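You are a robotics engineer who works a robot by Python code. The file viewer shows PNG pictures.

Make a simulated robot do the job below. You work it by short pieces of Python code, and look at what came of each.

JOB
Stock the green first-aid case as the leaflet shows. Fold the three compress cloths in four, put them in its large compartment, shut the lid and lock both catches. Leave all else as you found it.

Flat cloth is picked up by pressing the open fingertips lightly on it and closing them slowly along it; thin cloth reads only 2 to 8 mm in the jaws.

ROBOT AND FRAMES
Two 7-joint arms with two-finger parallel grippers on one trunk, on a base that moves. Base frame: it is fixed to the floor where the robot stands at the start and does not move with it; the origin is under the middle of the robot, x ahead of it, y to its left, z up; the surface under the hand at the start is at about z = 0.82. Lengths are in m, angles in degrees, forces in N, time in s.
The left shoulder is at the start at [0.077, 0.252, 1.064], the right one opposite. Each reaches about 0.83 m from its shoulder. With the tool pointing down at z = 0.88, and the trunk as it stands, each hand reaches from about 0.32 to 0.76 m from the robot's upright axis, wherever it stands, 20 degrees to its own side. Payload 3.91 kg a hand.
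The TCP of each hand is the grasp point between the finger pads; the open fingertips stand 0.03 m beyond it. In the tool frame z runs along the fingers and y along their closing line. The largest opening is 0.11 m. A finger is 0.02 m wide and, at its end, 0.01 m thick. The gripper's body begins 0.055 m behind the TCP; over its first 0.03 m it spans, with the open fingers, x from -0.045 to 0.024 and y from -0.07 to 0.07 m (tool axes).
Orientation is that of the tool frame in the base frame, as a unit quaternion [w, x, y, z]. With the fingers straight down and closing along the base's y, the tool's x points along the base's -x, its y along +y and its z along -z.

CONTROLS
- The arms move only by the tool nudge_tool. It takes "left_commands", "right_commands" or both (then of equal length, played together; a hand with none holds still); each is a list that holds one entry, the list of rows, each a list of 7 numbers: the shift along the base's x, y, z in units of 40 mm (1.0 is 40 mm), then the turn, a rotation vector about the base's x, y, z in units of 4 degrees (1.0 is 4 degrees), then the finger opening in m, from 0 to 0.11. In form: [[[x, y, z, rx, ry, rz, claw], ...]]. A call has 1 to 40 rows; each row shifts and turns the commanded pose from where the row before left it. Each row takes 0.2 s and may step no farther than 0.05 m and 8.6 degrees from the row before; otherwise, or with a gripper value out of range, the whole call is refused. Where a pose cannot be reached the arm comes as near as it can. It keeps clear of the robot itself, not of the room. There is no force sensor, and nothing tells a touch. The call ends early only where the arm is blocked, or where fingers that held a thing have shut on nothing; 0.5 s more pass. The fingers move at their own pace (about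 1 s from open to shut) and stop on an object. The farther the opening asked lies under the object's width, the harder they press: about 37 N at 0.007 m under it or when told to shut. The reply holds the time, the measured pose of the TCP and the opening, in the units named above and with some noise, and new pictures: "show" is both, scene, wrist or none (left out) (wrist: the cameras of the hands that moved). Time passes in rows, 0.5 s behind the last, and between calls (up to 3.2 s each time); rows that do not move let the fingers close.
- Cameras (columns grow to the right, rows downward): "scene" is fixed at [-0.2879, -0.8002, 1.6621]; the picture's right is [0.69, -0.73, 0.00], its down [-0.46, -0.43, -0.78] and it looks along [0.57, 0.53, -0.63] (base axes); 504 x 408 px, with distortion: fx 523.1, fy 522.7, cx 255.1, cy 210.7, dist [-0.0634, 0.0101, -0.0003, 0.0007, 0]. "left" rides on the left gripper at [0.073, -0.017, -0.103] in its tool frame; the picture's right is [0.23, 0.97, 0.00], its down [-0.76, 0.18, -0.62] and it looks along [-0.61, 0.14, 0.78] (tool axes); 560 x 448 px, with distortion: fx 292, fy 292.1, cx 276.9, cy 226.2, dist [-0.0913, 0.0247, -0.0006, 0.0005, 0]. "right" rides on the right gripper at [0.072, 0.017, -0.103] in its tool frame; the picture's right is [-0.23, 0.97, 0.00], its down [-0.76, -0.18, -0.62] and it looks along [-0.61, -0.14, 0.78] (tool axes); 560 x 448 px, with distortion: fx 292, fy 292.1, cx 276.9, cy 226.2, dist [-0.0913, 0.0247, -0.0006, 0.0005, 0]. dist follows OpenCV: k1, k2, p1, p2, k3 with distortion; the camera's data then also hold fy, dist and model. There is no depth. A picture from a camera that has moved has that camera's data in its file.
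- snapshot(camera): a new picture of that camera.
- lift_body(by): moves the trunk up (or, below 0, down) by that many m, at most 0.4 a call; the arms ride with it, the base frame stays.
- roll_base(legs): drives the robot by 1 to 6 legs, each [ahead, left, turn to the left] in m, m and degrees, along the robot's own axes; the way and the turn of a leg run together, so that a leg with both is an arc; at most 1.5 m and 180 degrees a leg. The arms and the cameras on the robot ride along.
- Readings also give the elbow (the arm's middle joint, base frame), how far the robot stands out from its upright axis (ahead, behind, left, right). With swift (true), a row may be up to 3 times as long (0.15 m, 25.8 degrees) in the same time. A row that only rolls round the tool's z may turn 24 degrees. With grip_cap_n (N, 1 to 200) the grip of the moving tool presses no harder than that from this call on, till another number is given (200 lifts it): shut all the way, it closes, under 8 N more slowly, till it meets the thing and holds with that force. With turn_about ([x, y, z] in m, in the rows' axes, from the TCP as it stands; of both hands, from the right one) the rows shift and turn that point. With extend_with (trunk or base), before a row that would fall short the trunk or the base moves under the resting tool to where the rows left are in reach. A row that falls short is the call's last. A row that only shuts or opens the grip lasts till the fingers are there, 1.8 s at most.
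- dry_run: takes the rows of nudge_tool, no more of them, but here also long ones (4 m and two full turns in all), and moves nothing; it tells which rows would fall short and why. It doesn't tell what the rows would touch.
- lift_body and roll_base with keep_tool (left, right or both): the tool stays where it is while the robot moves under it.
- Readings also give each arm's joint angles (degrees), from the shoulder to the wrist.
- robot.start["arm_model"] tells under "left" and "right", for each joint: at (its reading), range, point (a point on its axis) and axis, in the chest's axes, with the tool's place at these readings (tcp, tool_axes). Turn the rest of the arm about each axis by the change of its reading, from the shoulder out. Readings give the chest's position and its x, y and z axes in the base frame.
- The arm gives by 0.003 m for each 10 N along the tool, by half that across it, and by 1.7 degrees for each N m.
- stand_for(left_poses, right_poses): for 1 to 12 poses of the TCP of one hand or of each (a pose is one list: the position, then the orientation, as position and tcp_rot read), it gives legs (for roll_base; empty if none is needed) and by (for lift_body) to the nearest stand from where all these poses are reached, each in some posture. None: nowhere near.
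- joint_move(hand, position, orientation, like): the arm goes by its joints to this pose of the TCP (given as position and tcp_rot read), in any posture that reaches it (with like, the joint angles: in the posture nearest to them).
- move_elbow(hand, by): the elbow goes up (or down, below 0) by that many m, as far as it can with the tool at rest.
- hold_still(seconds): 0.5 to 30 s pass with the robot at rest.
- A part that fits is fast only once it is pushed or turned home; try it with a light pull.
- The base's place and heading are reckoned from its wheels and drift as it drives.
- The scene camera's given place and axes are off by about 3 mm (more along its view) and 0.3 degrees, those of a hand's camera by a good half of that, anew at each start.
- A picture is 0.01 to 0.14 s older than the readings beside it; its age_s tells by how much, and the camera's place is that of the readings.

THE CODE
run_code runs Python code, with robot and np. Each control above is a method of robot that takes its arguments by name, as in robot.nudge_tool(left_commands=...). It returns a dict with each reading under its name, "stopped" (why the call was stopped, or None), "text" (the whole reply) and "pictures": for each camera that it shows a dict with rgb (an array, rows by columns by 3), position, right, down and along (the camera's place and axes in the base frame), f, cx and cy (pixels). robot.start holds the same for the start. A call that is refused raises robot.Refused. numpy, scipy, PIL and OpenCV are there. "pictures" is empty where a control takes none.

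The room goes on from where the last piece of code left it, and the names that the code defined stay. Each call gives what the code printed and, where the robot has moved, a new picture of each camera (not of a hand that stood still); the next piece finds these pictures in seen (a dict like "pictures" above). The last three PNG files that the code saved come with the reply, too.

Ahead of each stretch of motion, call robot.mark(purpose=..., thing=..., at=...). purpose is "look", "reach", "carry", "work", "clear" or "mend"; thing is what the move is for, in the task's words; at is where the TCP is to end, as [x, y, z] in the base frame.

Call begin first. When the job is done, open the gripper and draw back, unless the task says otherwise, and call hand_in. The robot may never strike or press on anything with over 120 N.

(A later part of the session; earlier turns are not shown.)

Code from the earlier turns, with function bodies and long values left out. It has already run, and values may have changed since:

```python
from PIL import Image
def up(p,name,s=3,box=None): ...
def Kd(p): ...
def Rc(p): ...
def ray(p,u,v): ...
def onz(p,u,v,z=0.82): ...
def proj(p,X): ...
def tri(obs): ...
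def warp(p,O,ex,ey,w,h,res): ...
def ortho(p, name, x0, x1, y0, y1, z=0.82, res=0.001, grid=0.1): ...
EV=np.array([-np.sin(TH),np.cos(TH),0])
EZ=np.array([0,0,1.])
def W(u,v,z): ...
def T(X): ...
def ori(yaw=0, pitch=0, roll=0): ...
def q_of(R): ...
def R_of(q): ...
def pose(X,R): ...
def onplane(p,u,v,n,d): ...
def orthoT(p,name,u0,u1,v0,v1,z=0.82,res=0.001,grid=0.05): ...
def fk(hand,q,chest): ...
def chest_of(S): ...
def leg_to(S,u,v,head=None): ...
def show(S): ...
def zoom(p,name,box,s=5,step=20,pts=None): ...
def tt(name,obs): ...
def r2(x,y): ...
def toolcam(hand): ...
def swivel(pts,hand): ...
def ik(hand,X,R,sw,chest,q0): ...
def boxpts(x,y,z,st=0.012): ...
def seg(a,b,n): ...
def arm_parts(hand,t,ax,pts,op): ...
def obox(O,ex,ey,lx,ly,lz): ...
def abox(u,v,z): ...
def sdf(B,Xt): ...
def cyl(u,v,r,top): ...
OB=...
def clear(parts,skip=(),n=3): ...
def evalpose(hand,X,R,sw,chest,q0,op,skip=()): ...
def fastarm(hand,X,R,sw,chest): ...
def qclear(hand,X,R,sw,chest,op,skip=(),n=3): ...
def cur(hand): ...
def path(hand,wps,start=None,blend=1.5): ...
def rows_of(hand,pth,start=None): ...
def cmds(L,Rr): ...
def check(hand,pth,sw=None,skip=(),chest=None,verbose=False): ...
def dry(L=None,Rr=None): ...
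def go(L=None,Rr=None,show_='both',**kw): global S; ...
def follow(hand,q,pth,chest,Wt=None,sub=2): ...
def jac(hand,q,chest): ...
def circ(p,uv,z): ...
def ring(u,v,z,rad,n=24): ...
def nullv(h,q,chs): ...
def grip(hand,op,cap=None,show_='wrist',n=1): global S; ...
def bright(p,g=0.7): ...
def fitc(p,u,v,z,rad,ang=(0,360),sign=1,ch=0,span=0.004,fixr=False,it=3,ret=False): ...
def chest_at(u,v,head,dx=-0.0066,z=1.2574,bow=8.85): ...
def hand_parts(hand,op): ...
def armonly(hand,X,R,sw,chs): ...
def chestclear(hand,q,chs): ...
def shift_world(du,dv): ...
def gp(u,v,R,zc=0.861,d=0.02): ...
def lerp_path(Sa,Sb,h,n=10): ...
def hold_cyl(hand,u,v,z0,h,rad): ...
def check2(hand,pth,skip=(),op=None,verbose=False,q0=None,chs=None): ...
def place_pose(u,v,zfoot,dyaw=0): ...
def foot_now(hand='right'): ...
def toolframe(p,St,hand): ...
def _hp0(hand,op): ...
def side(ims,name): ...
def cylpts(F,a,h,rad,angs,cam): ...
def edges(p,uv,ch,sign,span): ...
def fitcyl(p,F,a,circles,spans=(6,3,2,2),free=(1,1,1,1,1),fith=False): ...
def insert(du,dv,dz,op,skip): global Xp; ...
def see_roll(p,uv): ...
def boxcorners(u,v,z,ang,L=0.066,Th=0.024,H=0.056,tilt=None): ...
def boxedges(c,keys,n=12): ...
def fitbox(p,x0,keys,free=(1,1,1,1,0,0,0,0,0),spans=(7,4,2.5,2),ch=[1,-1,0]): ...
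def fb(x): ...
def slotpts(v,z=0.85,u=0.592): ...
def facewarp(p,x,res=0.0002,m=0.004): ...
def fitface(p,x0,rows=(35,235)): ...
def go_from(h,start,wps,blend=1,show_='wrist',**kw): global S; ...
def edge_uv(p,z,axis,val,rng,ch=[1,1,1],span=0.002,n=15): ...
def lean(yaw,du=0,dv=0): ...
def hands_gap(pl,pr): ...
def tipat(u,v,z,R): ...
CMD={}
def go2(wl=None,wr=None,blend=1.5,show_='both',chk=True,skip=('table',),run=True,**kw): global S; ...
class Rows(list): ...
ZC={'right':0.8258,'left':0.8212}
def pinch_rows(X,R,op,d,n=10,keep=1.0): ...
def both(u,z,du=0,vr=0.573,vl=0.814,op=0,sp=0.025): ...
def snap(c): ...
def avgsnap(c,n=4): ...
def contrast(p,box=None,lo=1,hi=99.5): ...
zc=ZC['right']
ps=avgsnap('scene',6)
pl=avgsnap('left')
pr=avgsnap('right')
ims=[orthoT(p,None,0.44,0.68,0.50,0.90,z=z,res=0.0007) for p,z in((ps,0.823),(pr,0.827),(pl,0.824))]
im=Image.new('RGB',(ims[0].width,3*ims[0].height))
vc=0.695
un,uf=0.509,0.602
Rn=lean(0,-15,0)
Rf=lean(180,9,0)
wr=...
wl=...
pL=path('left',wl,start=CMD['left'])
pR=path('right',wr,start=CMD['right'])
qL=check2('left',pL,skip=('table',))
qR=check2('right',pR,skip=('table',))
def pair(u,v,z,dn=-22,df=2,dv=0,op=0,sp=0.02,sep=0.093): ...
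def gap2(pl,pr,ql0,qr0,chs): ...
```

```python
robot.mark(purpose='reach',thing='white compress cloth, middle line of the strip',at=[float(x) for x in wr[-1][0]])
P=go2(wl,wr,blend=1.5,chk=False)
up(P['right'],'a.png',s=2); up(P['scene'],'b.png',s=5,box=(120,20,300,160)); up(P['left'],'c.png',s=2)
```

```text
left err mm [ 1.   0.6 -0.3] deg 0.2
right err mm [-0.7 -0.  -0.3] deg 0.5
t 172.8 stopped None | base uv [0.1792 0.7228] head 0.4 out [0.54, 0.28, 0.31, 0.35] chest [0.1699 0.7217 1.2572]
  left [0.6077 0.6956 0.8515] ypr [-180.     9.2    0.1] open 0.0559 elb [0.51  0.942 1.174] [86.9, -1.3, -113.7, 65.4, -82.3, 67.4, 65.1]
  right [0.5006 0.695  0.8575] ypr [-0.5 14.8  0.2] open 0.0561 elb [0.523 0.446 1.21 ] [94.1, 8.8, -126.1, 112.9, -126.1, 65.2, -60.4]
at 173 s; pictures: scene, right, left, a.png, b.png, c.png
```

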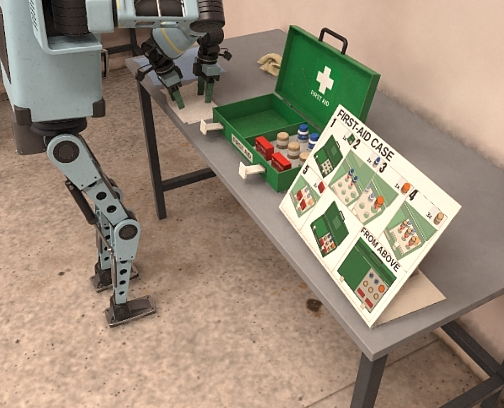

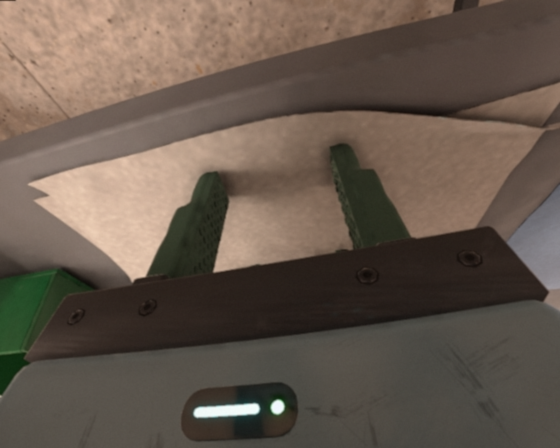

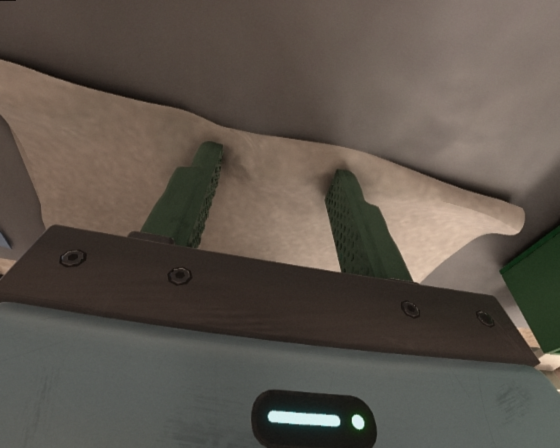

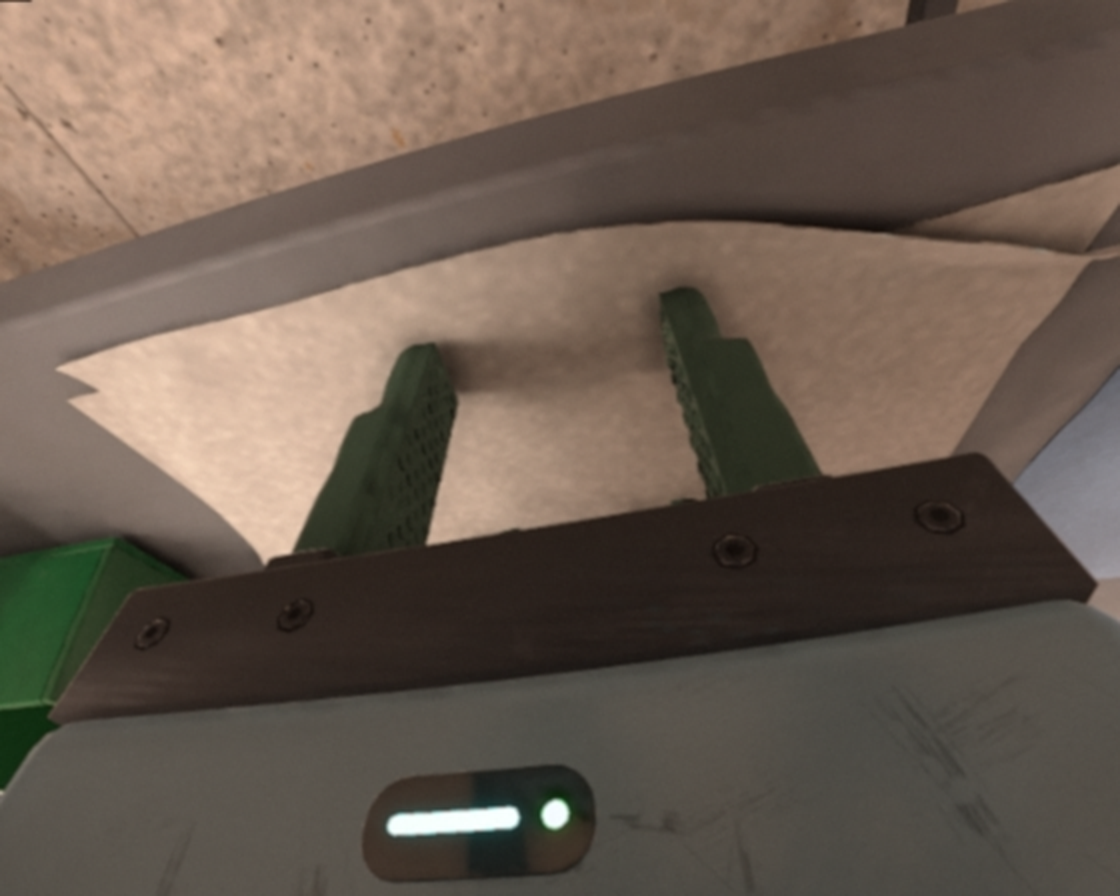

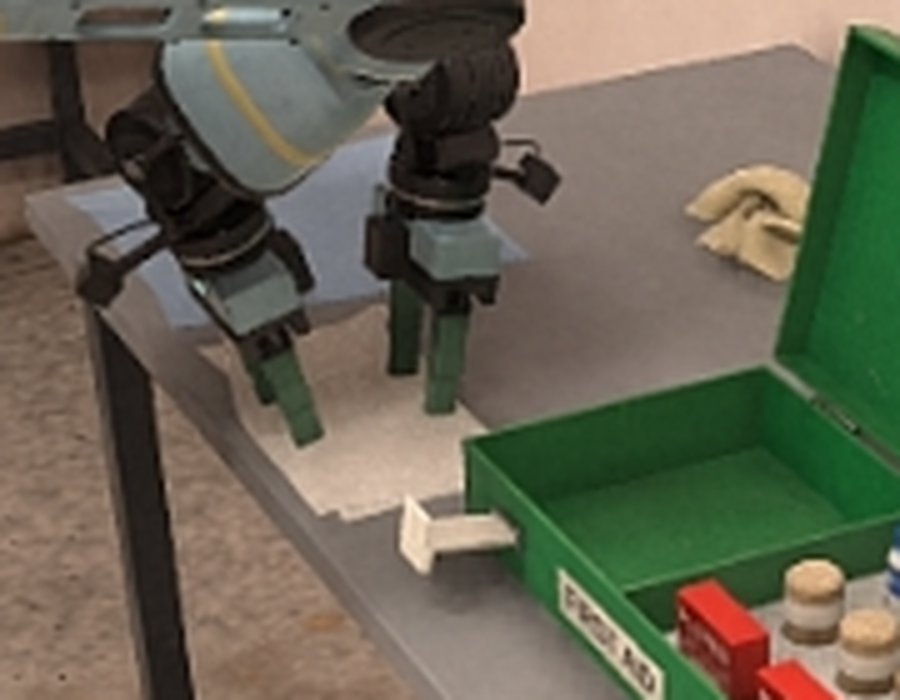

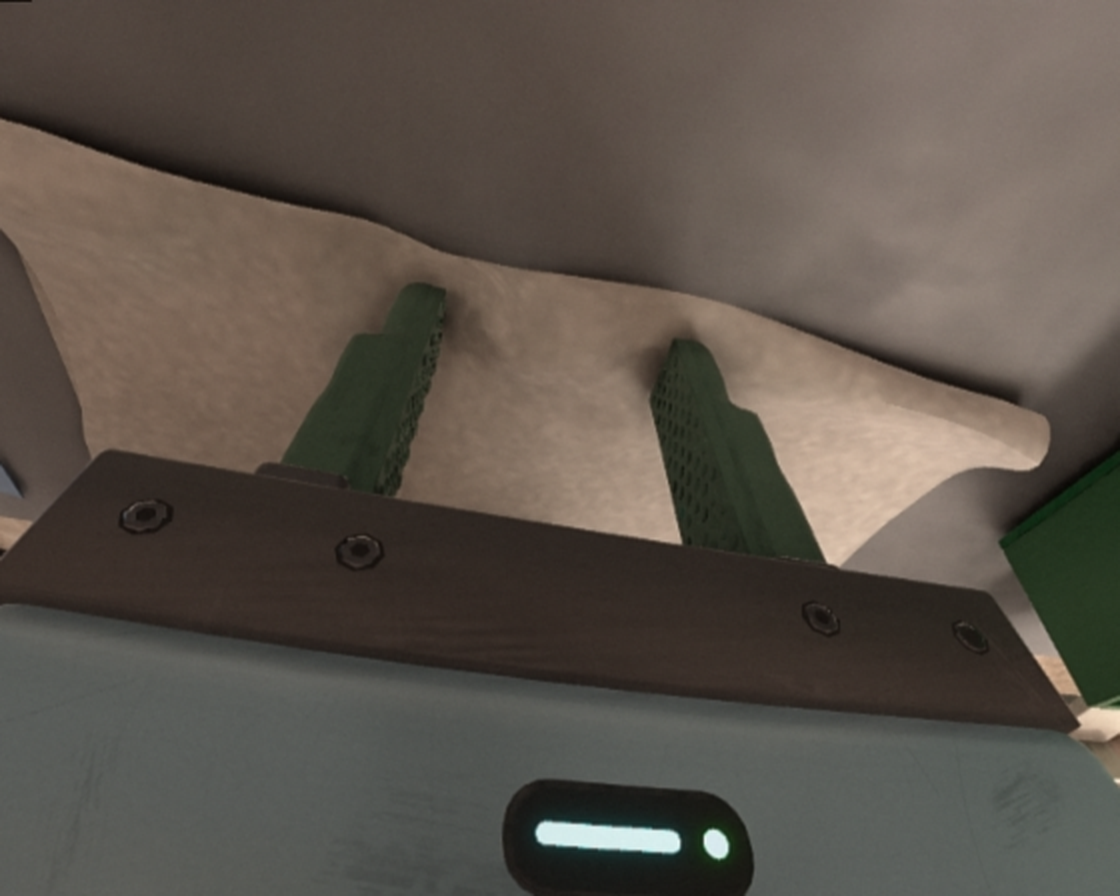

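```python
pl=P['left']; pr=P['right']
ims=[orthoT(p,None,0.45,0.66,0.52,0.88,z=z,res=0.0005) for p,z in((pr,0.827),(pl,0.824))]
im=Image.new('RGB',(ims[0].width,2*ims[0].height))
for i,a in enumerate(ims): im.paste(a,(0,i*a.height))
im.save('b.png')
```

```text
at 173 s; pictures: b.png
```

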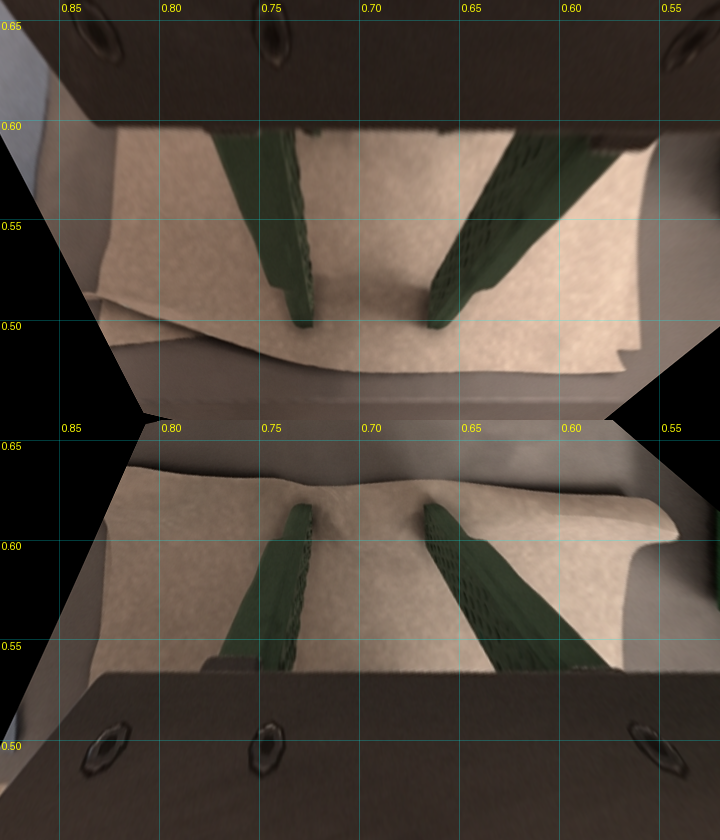

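```python
robot.mark(purpose='reach',thing='white compress cloth, middle line of the strip',at=[float(x) for x in CMD['right'][0]-0.004*EZ])
P=go2([(CMD['left'][0]-0.0035*EZ,None,None,0.004)],[(CMD['right'][0]-0.0035*EZ,None,None,0.004)],blend=0.1,chk=False,show_='none')
```

```text
left err mm [0.9 0.2 2.8] deg 0.1
right err mm [-0.6 -0.   2.4] deg 0.46
t 173.2 stopped None | base uv [0.1792 0.7228] head 0.4 out [0.54, 0.28, 0.31, 0.35] chest [0.1694 0.7216 1.2576]
  left [0.6076 0.6952 0.8511] ypr [-180.     9.1    0.1] open 0.0559 elb [0.509 0.941 1.174] [86.8, -1.4, -113.7, 65.0, -82.3, 67.5, 64.9]
  right [0.5007 0.695  0.8567] ypr [-0.5 14.9  0.2] open 0.0561 elb [0.523 0.447 1.209] [93.9, 8.8, -126.2, 112.7, -126.2, 65.1, -60.4]
at 173 s; pictures: scene
```

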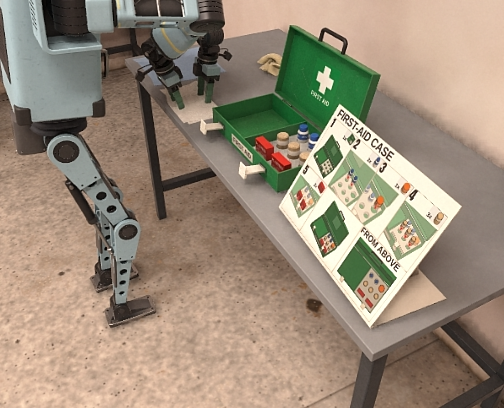

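```python
robot.mark(purpose='work',thing='pinch the white compress cloth on its middle line',at=[float(x) for x in CMD['right'][0]])
XL,RL=CMD['left']; XR,RR=CMD['right']
P=go2(Rows(pinch_rows(XL+0.001*EZ,RL,0.056,EV,keep=0)[1:]),Rows(pinch_rows(XR+0.0006*EZ,RR,0.056,EV,keep=0)[1:]),chk=False)
up(P['right'],'a.png',s=2); up(P['scene'],'b.png',s=5,box=(120,20,300,160)); up(P['left'],'c.png',s=2)
```

```text
left err mm [-0.1 -1.   2.1] deg 0.49
right err mm [-0.3  0.4  1.9] deg 0.56
t 177.2 stopped None | base uv [0.1792 0.7228] head 0.4 out [0.54, 0.28, 0.31, 0.35] chest [0.1697 0.7216 1.2574]
  left [0.6066 0.694  0.8514] ypr [179.7   9.2   0.4] open 0.0068 elb [0.51  0.942 1.174] [86.8, -1.4, -113.4, 65.1, -82.1, 67.5, 64.5]
  right [0.501  0.6954 0.8568] ypr [-0.5 15.  -0. ] open 0.0026 elb [0.523 0.447 1.209] [94.0, 8.7, -126.1, 112.6, -126.2, 65.3, -60.3]
at 177 s; pictures: scene, right, left, a.png, b.png, c.png
```

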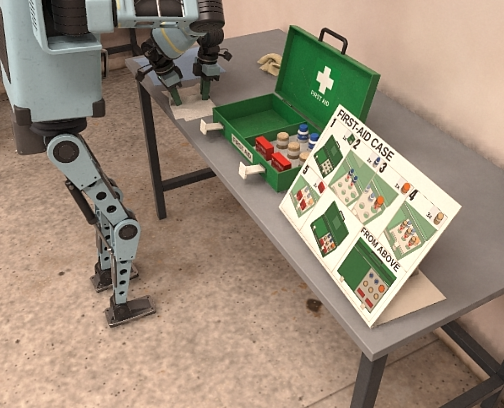

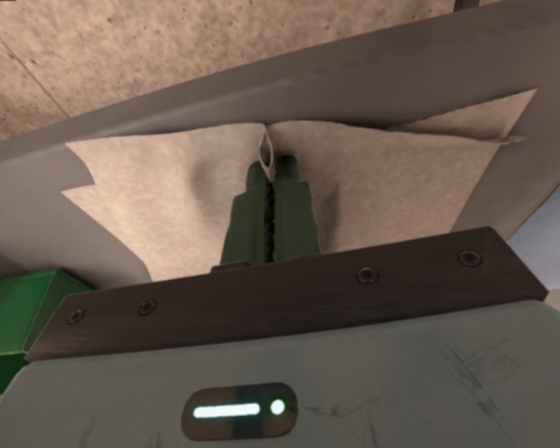

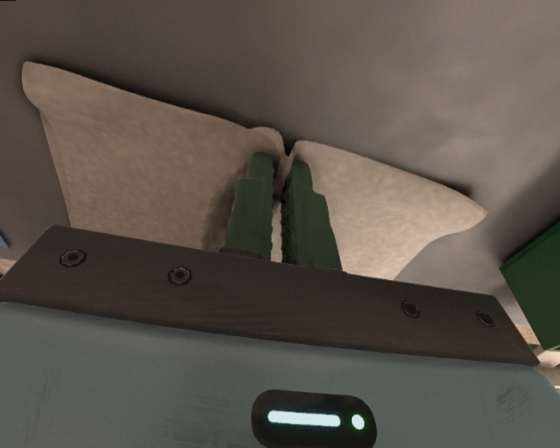

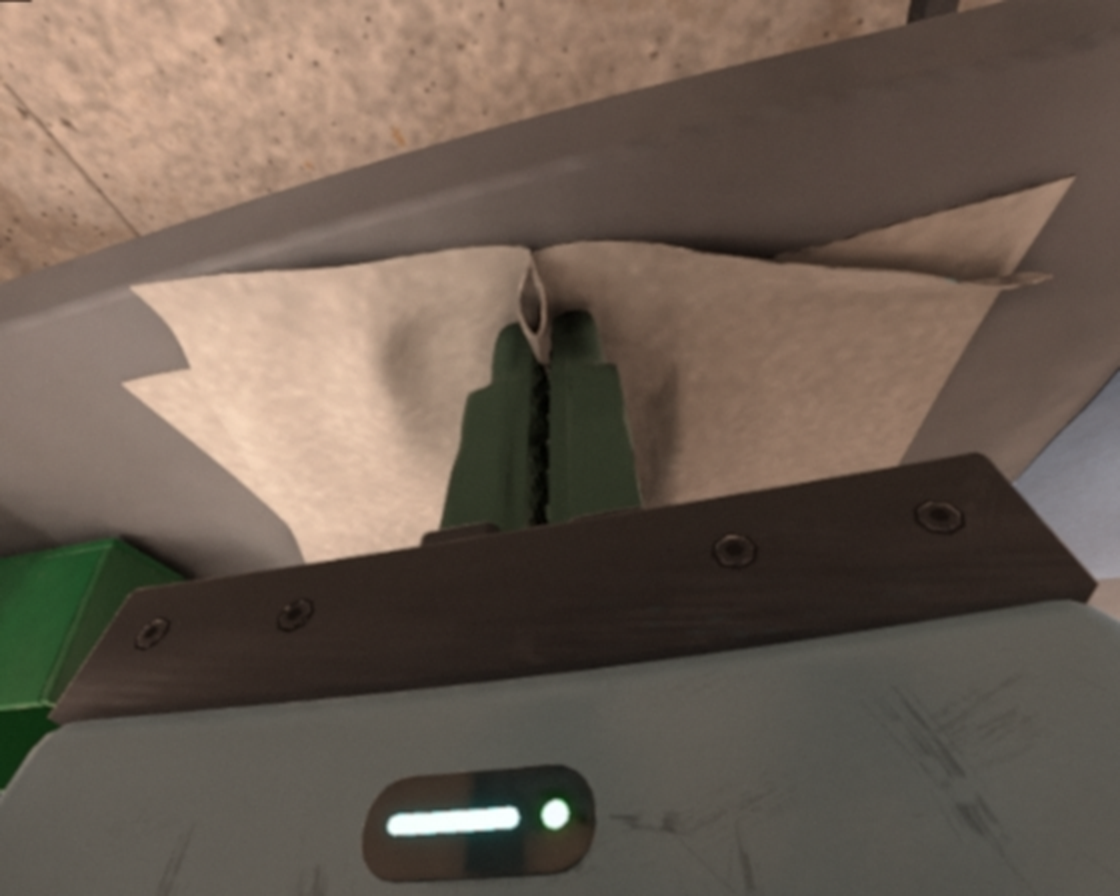

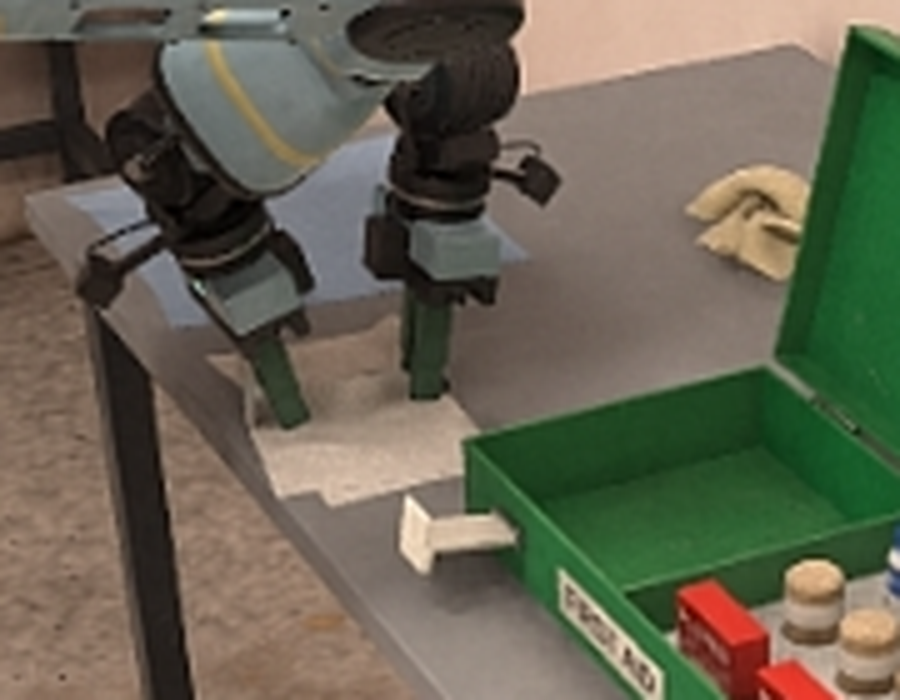

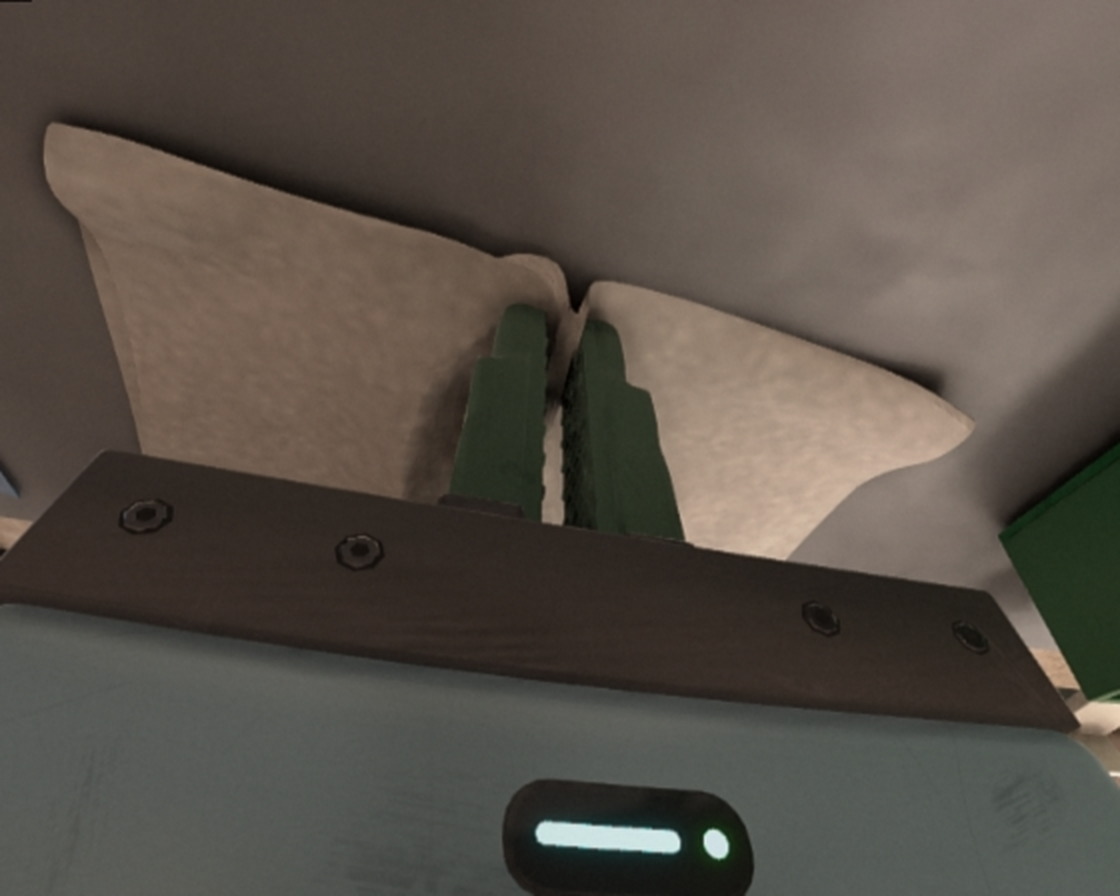

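```python
pl=avgsnap('left'); pr=avgsnap('right'); ps=avgsnap('scene',6)
ims=[orthoT(p,None,0.45,0.66,0.52,0.88,z=z,res=0.0005) for p,z in((pr,0.827),(pl,0.824))]
im=Image.new('RGB',(ims[0].width,2*ims[0].height))
for i,a in enumerate(ims): im.paste(a,(0,i*a.height))
im.save('b.png')
zoom(pr,'a.png',(170,100,380,270),s=5)
zoom(ps,'c.png',(145,70,235,135),s=11,step=10)
```

```text
at 177 s; pictures: b.png, a.png, c.png
```

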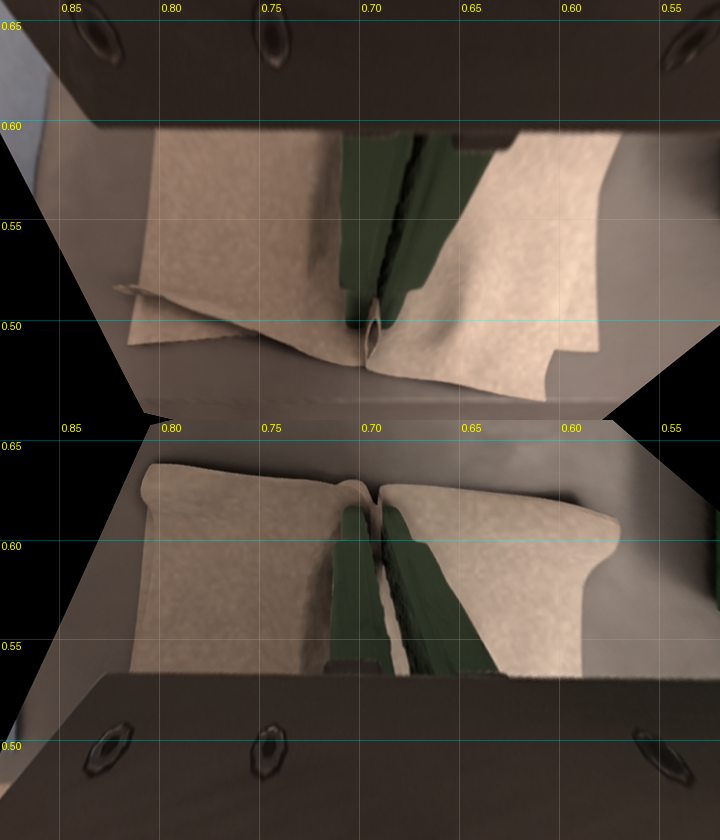

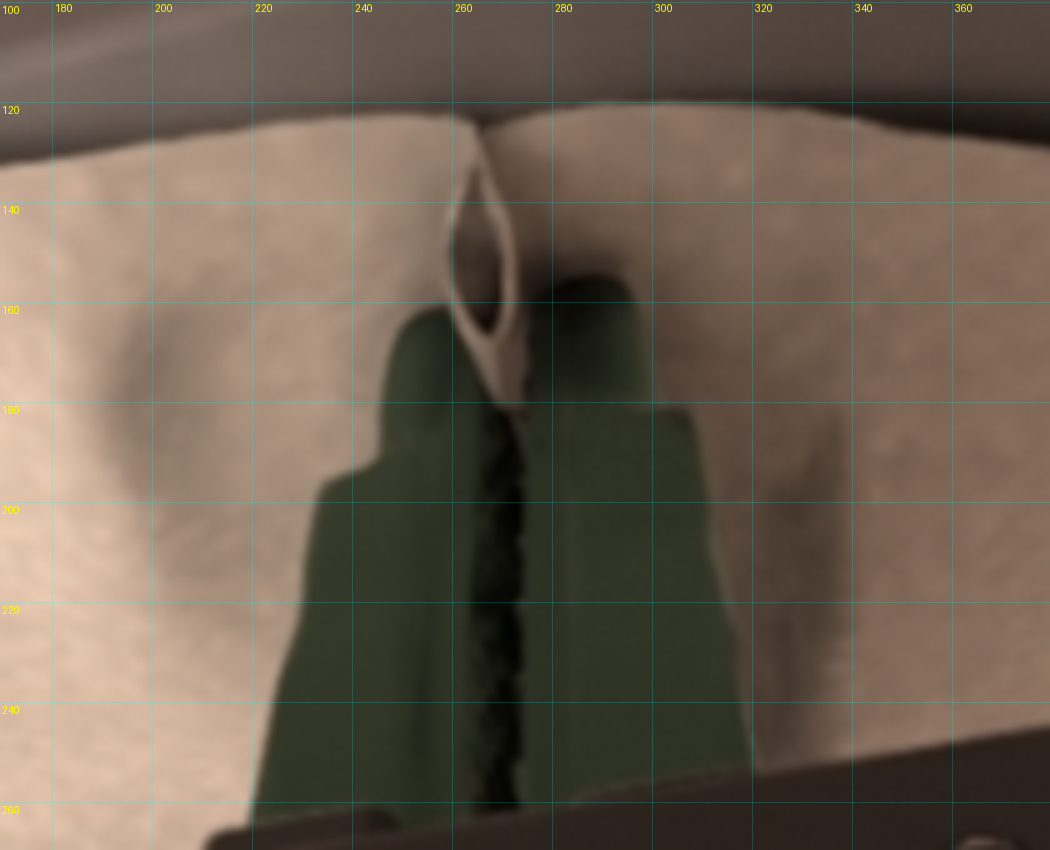

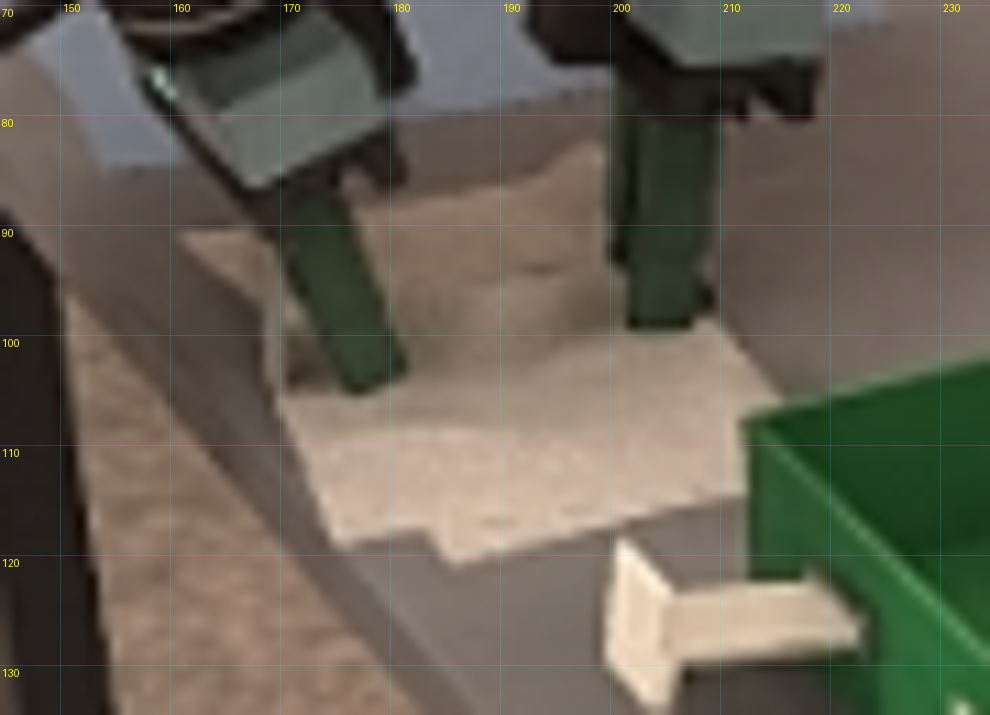

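```python
XL,RL=CMD['left']; XR,RR=CMD['right']
robot.mark(purpose='work',thing='lift the middle line of the white compress cloth',at=[float(x) for x in XR+0.04*EZ])
P=go2([(XL+0.04*EZ,None,0,0.012)],[(XR+0.04*EZ,None,0,0.012)],blend=1,chk=False)
up(P['right'],'a.png',s=2); up(P['scene'],'b.png',s=5,box=(120,20,300,160)); up(P['left'],'c.png',s=2)
```

```text
left err mm [0.2 0.1 0.4] deg 0.42
right err mm [-0.1 -0.3  0.6] deg 0.49
t 178.7 stopped None | base uv [0.1792 0.7228] head 0.4 out [0.54, 0.28, 0.32, 0.36] chest [0.1703 0.7219 1.2573]
  left [0.6069 0.6951 0.8897] ypr [179.7   9.3   0.3] open 0.0055 elb [0.516 0.953 1.198] [90.9, 0.6, -111.7, 70.3, -80.8, 70.0, 67.0]
  right [0.5012 0.6947 0.8955] ypr [-0.4 14.8 -0.1] open 0.0026 elb [0.525 0.44  1.236] [98.4, 10.1, -123.2, 117.0, -121.7, 67.5, -61.1]
at 179 s; pictures: scene, right, left, a.png, b.png, c.png
```

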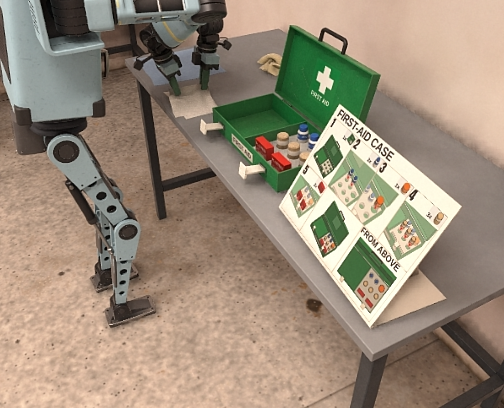

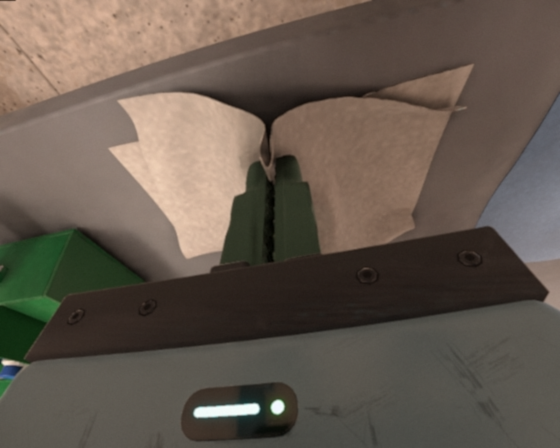

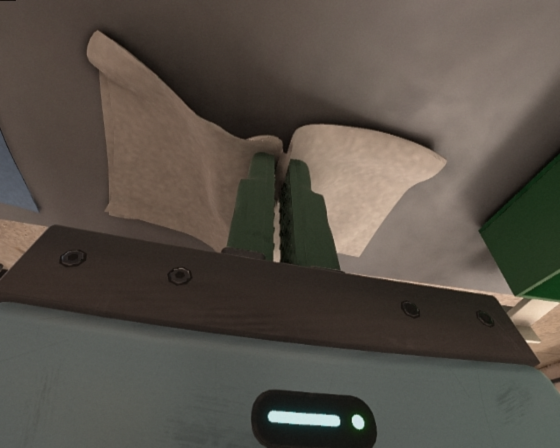

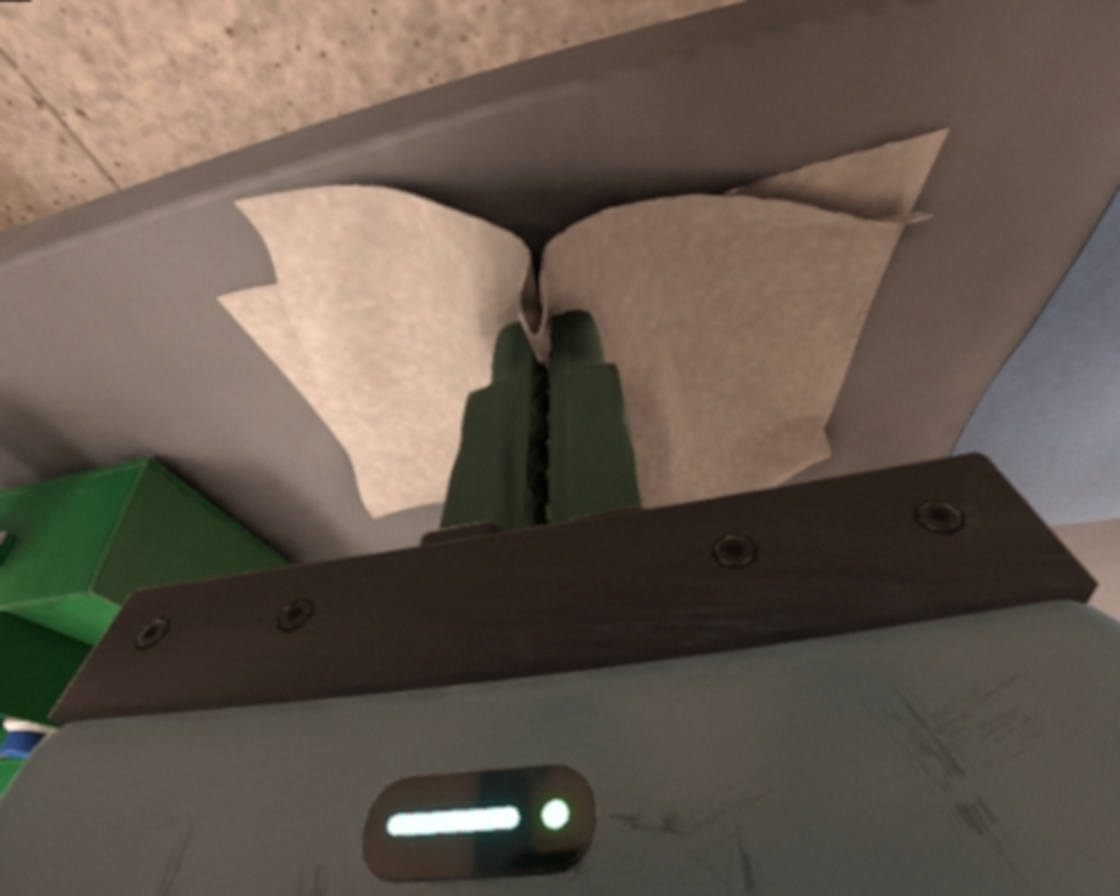

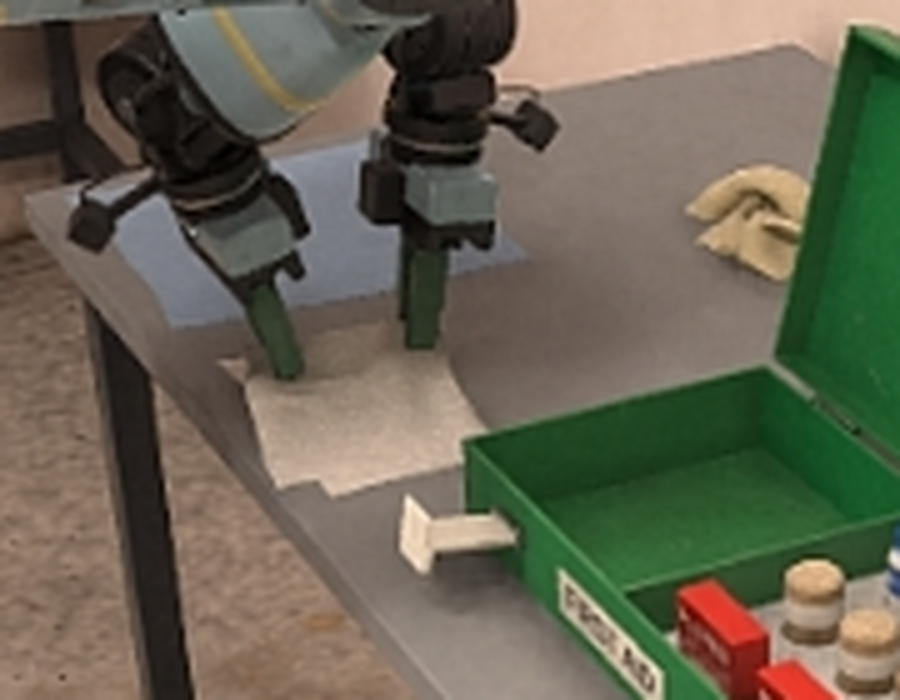

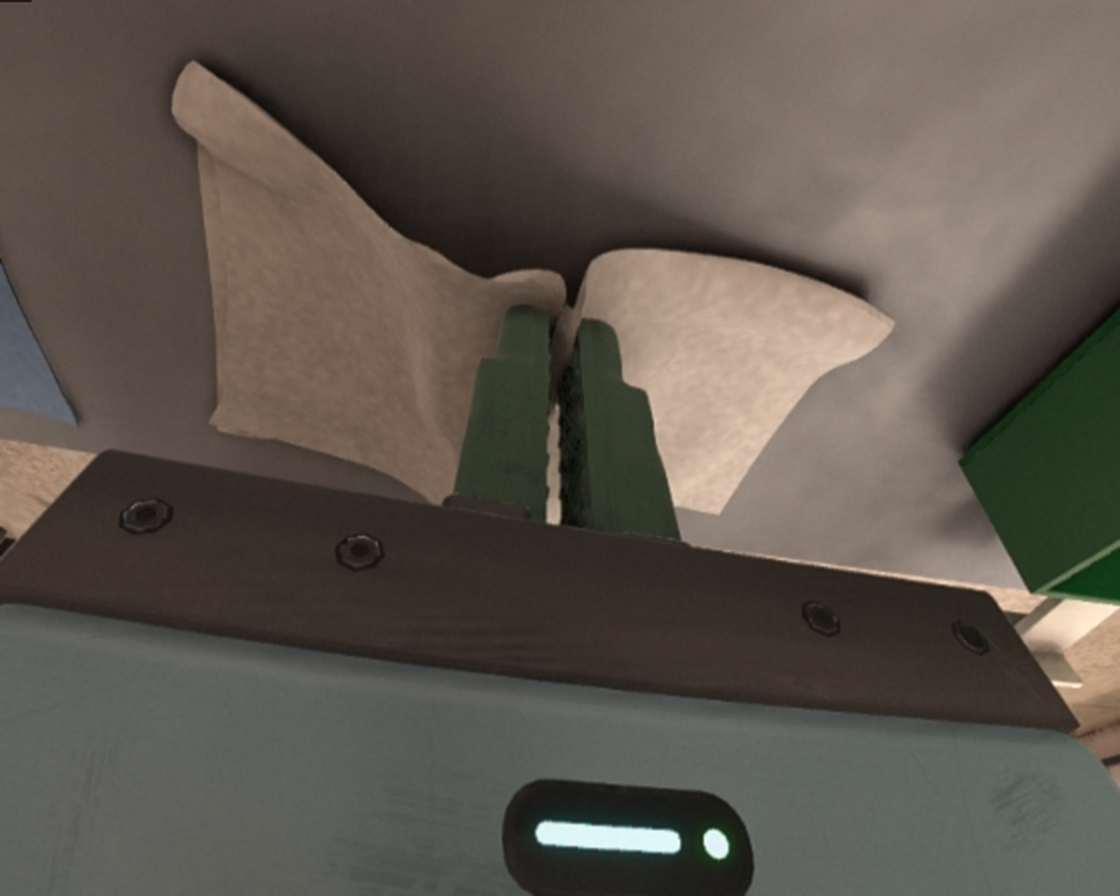

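```python
a,b=pair(0.5555,vc,0.095,-18,6,sp=0.016)
robot.mark(purpose='work',thing='lift the middle line of the white compress cloth',at=[float(x) for x in b[0]])
P=go2([a],[b],blend=1,chk=True)
up(P['right'],'a.png',s=2); up(P['scene'],'b.png',s=5,box=(120,20,300,160)); up(P['left'],'c.png',s=2)
```

```text
left rows 5 end sw 16 limit margins [72. 24. 35. 65. 83. 43. 99.] min clear [((0.144, 'body', 'wallL'), 0), ((0.152, 'body', 'wallL'), 1), ((0.16, 'body', 'wallL'), 2)]
right rows 5 end sw 21 limit margins [ 65.  33.  24.  21.  42.  43. 111.] min clear [((0.156, 'body', 'wallL'), 0), ((0.164, 'body', 'wallL'), 1), ((0.173, 'body', 'wallL'), 2)]
hands gap (0.041, 'body', 'body') at 0 end (0.042, 'body', 'body')
left err mm [ 0.2  0.1 -0.4] deg 0.53
right err mm [-0.9  0.3  0.2] deg 0.32
t 180.1 stopped None | base uv [0.1792 0.7228] head 0.4 out [0.53, 0.28, 0.32, 0.36] chest [0.1707 0.7221 1.2569]
  left [0.6053 0.6951 0.9456] ypr [179.9   6.5   0.3] open 0.0055 elb [0.521 0.965 1.241] [98.5, 2.8, -110.9, 78.7, -79.6, 71.1, 72.3]
  right [0.4989 0.6953 0.9495] ypr [-0.3 17.8 -0.1] open 0.0026 elb [0.525 0.437 1.276] [105.3, 10.7, -119.7, 123.3, -118.1, 71.3, -58.8]
at 180 s; pictures: scene, right, left, a.png, b.png, c.png
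```

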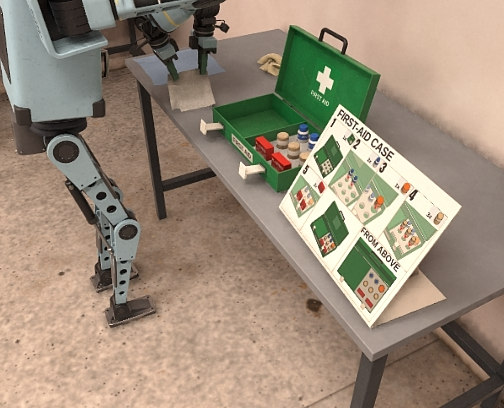

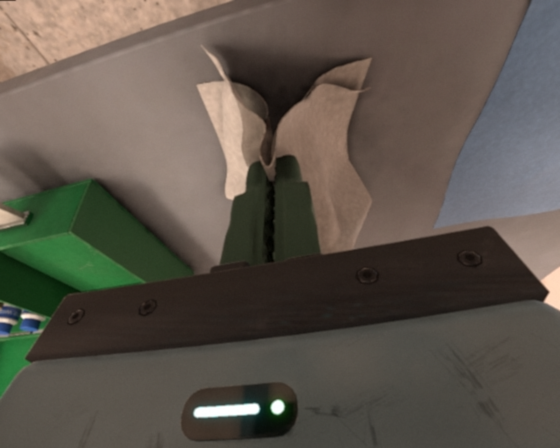

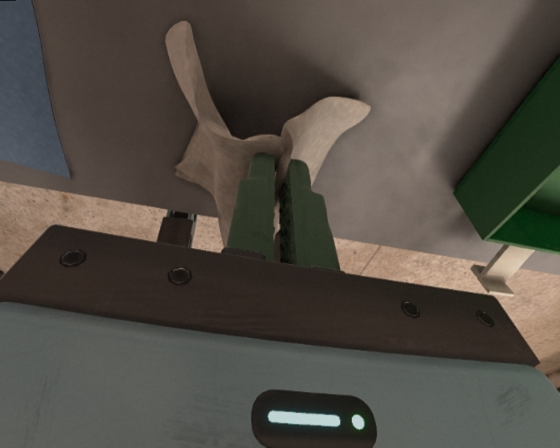

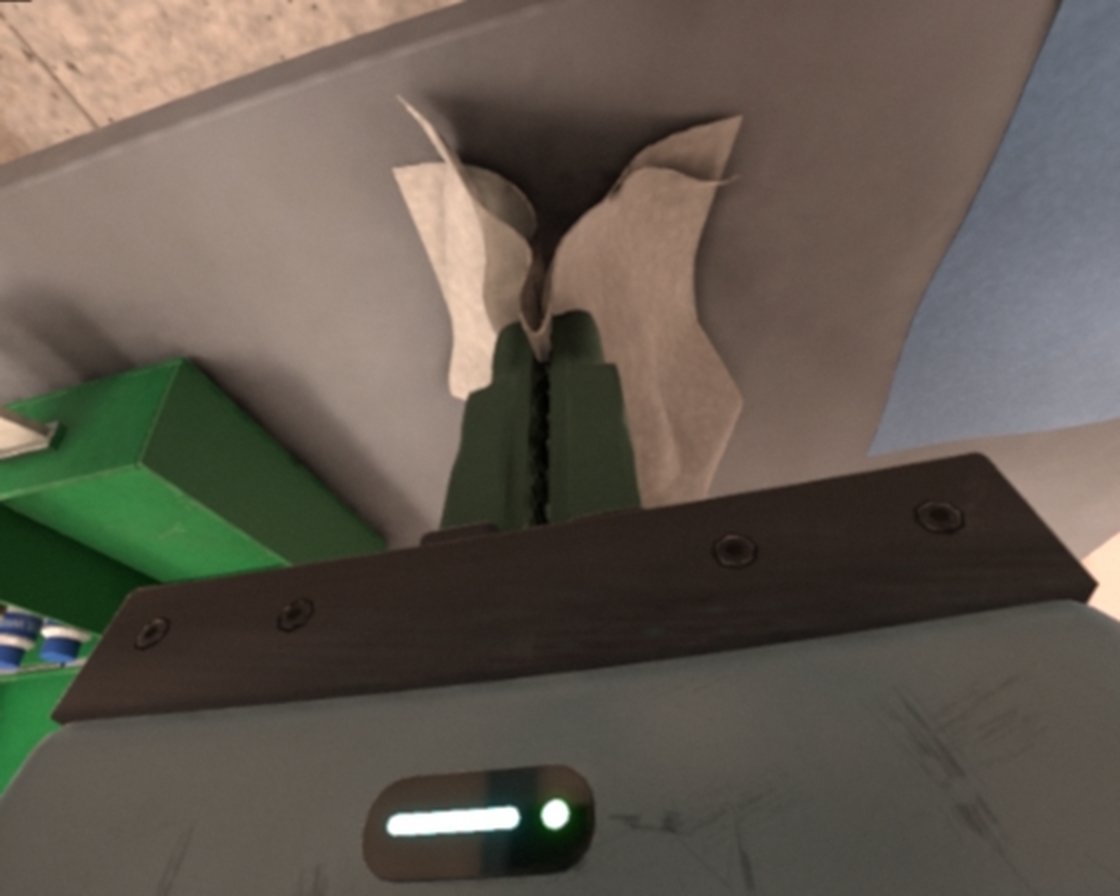

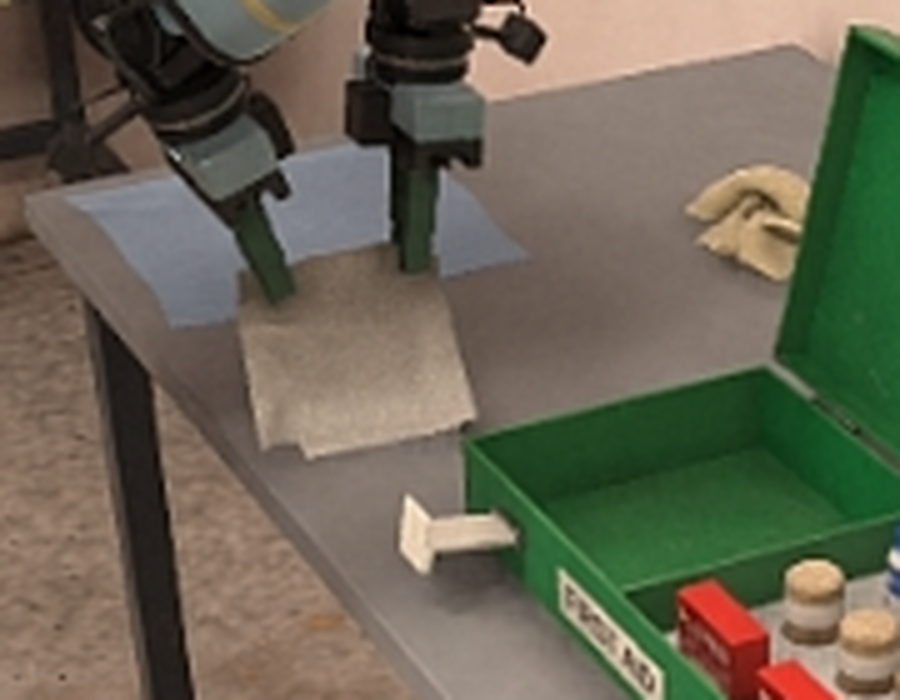

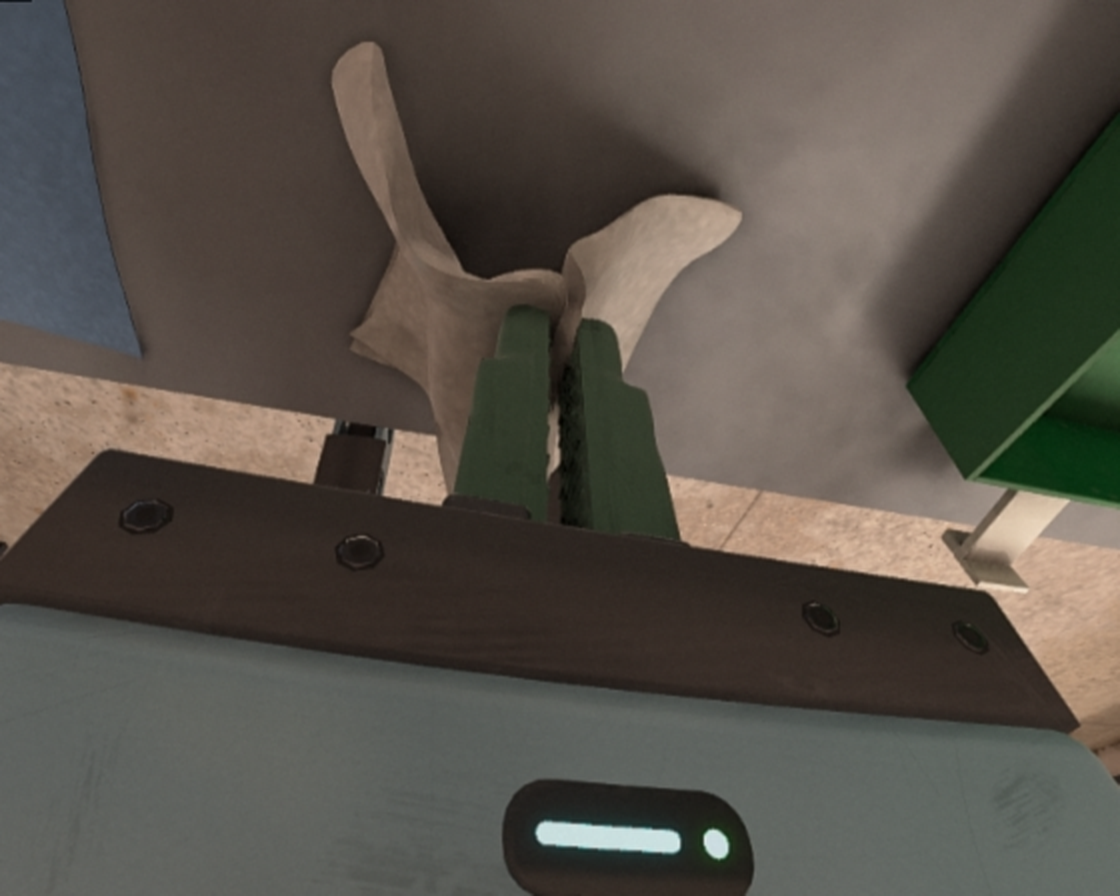

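```python
a,b=pair(0.5555,vc,0.205,-22,2,sp=0.022)
robot.mark(purpose='carry',thing='white compress cloth',at=[float(x) for x in b[0]])
P=go2([a],[b],blend=1.5,chk=True)
up(P['right'],'a.png',s=2); up(P['scene'],'b.png',s=5,box=(120,0,300,140)); up(P['left'],'c.png',s=2)
```

```text
left rows 7 end sw 18 limit margins [60. 26. 36. 57. 84. 38. 95.] min clear [((0.179, 'body', 'wallL'), 0), ((0.185, 'fing', 'wallL'), 1), ((0.192, 'fing', 'wallL'), 2)]
right rows 7 end sw 23 limit margins [ 52.  34.  28.  14.  46.  38. 111.] min clear [((0.185, 'fing', 'wallL'), 0), ((0.191, 'fing', 'wallF'), 1), ((0.199, 'fing', 'wallL'), 2)]
hands gap (0.042, 'body', 'body') at 0 end (0.042, 'body', 'body')
left err mm [ 0.5 -0.3 -0.5] deg 0.32
right err mm [-0.1 -0.5 -0.3] deg 0.24
t 182.3 stopped None | base uv [0.1792 0.7228] head 0.4 out [0.52, 0.28, 0.32, 0.38] chest [0.1705 0.7219 1.2567]
  left [0.6035 0.6947 1.0557] ypr [180.    2.3   0. ] open 0.0053 elb [0.518 0.982 1.308] [109.6, 5.9, -104.9, 86.7, -76.0, 77.6, 77.0]
  right [0.4977 0.6945 1.0583] ypr [-0.2 21.8  0.1] open 0.0026 elb [0.51  0.419 1.348] [117.2, 14.1, -108.9, 130.2, -105.7, 77.5, -60.8]
at 182 s; pictures: scene, right, left, a.png, b.png, c.png
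```

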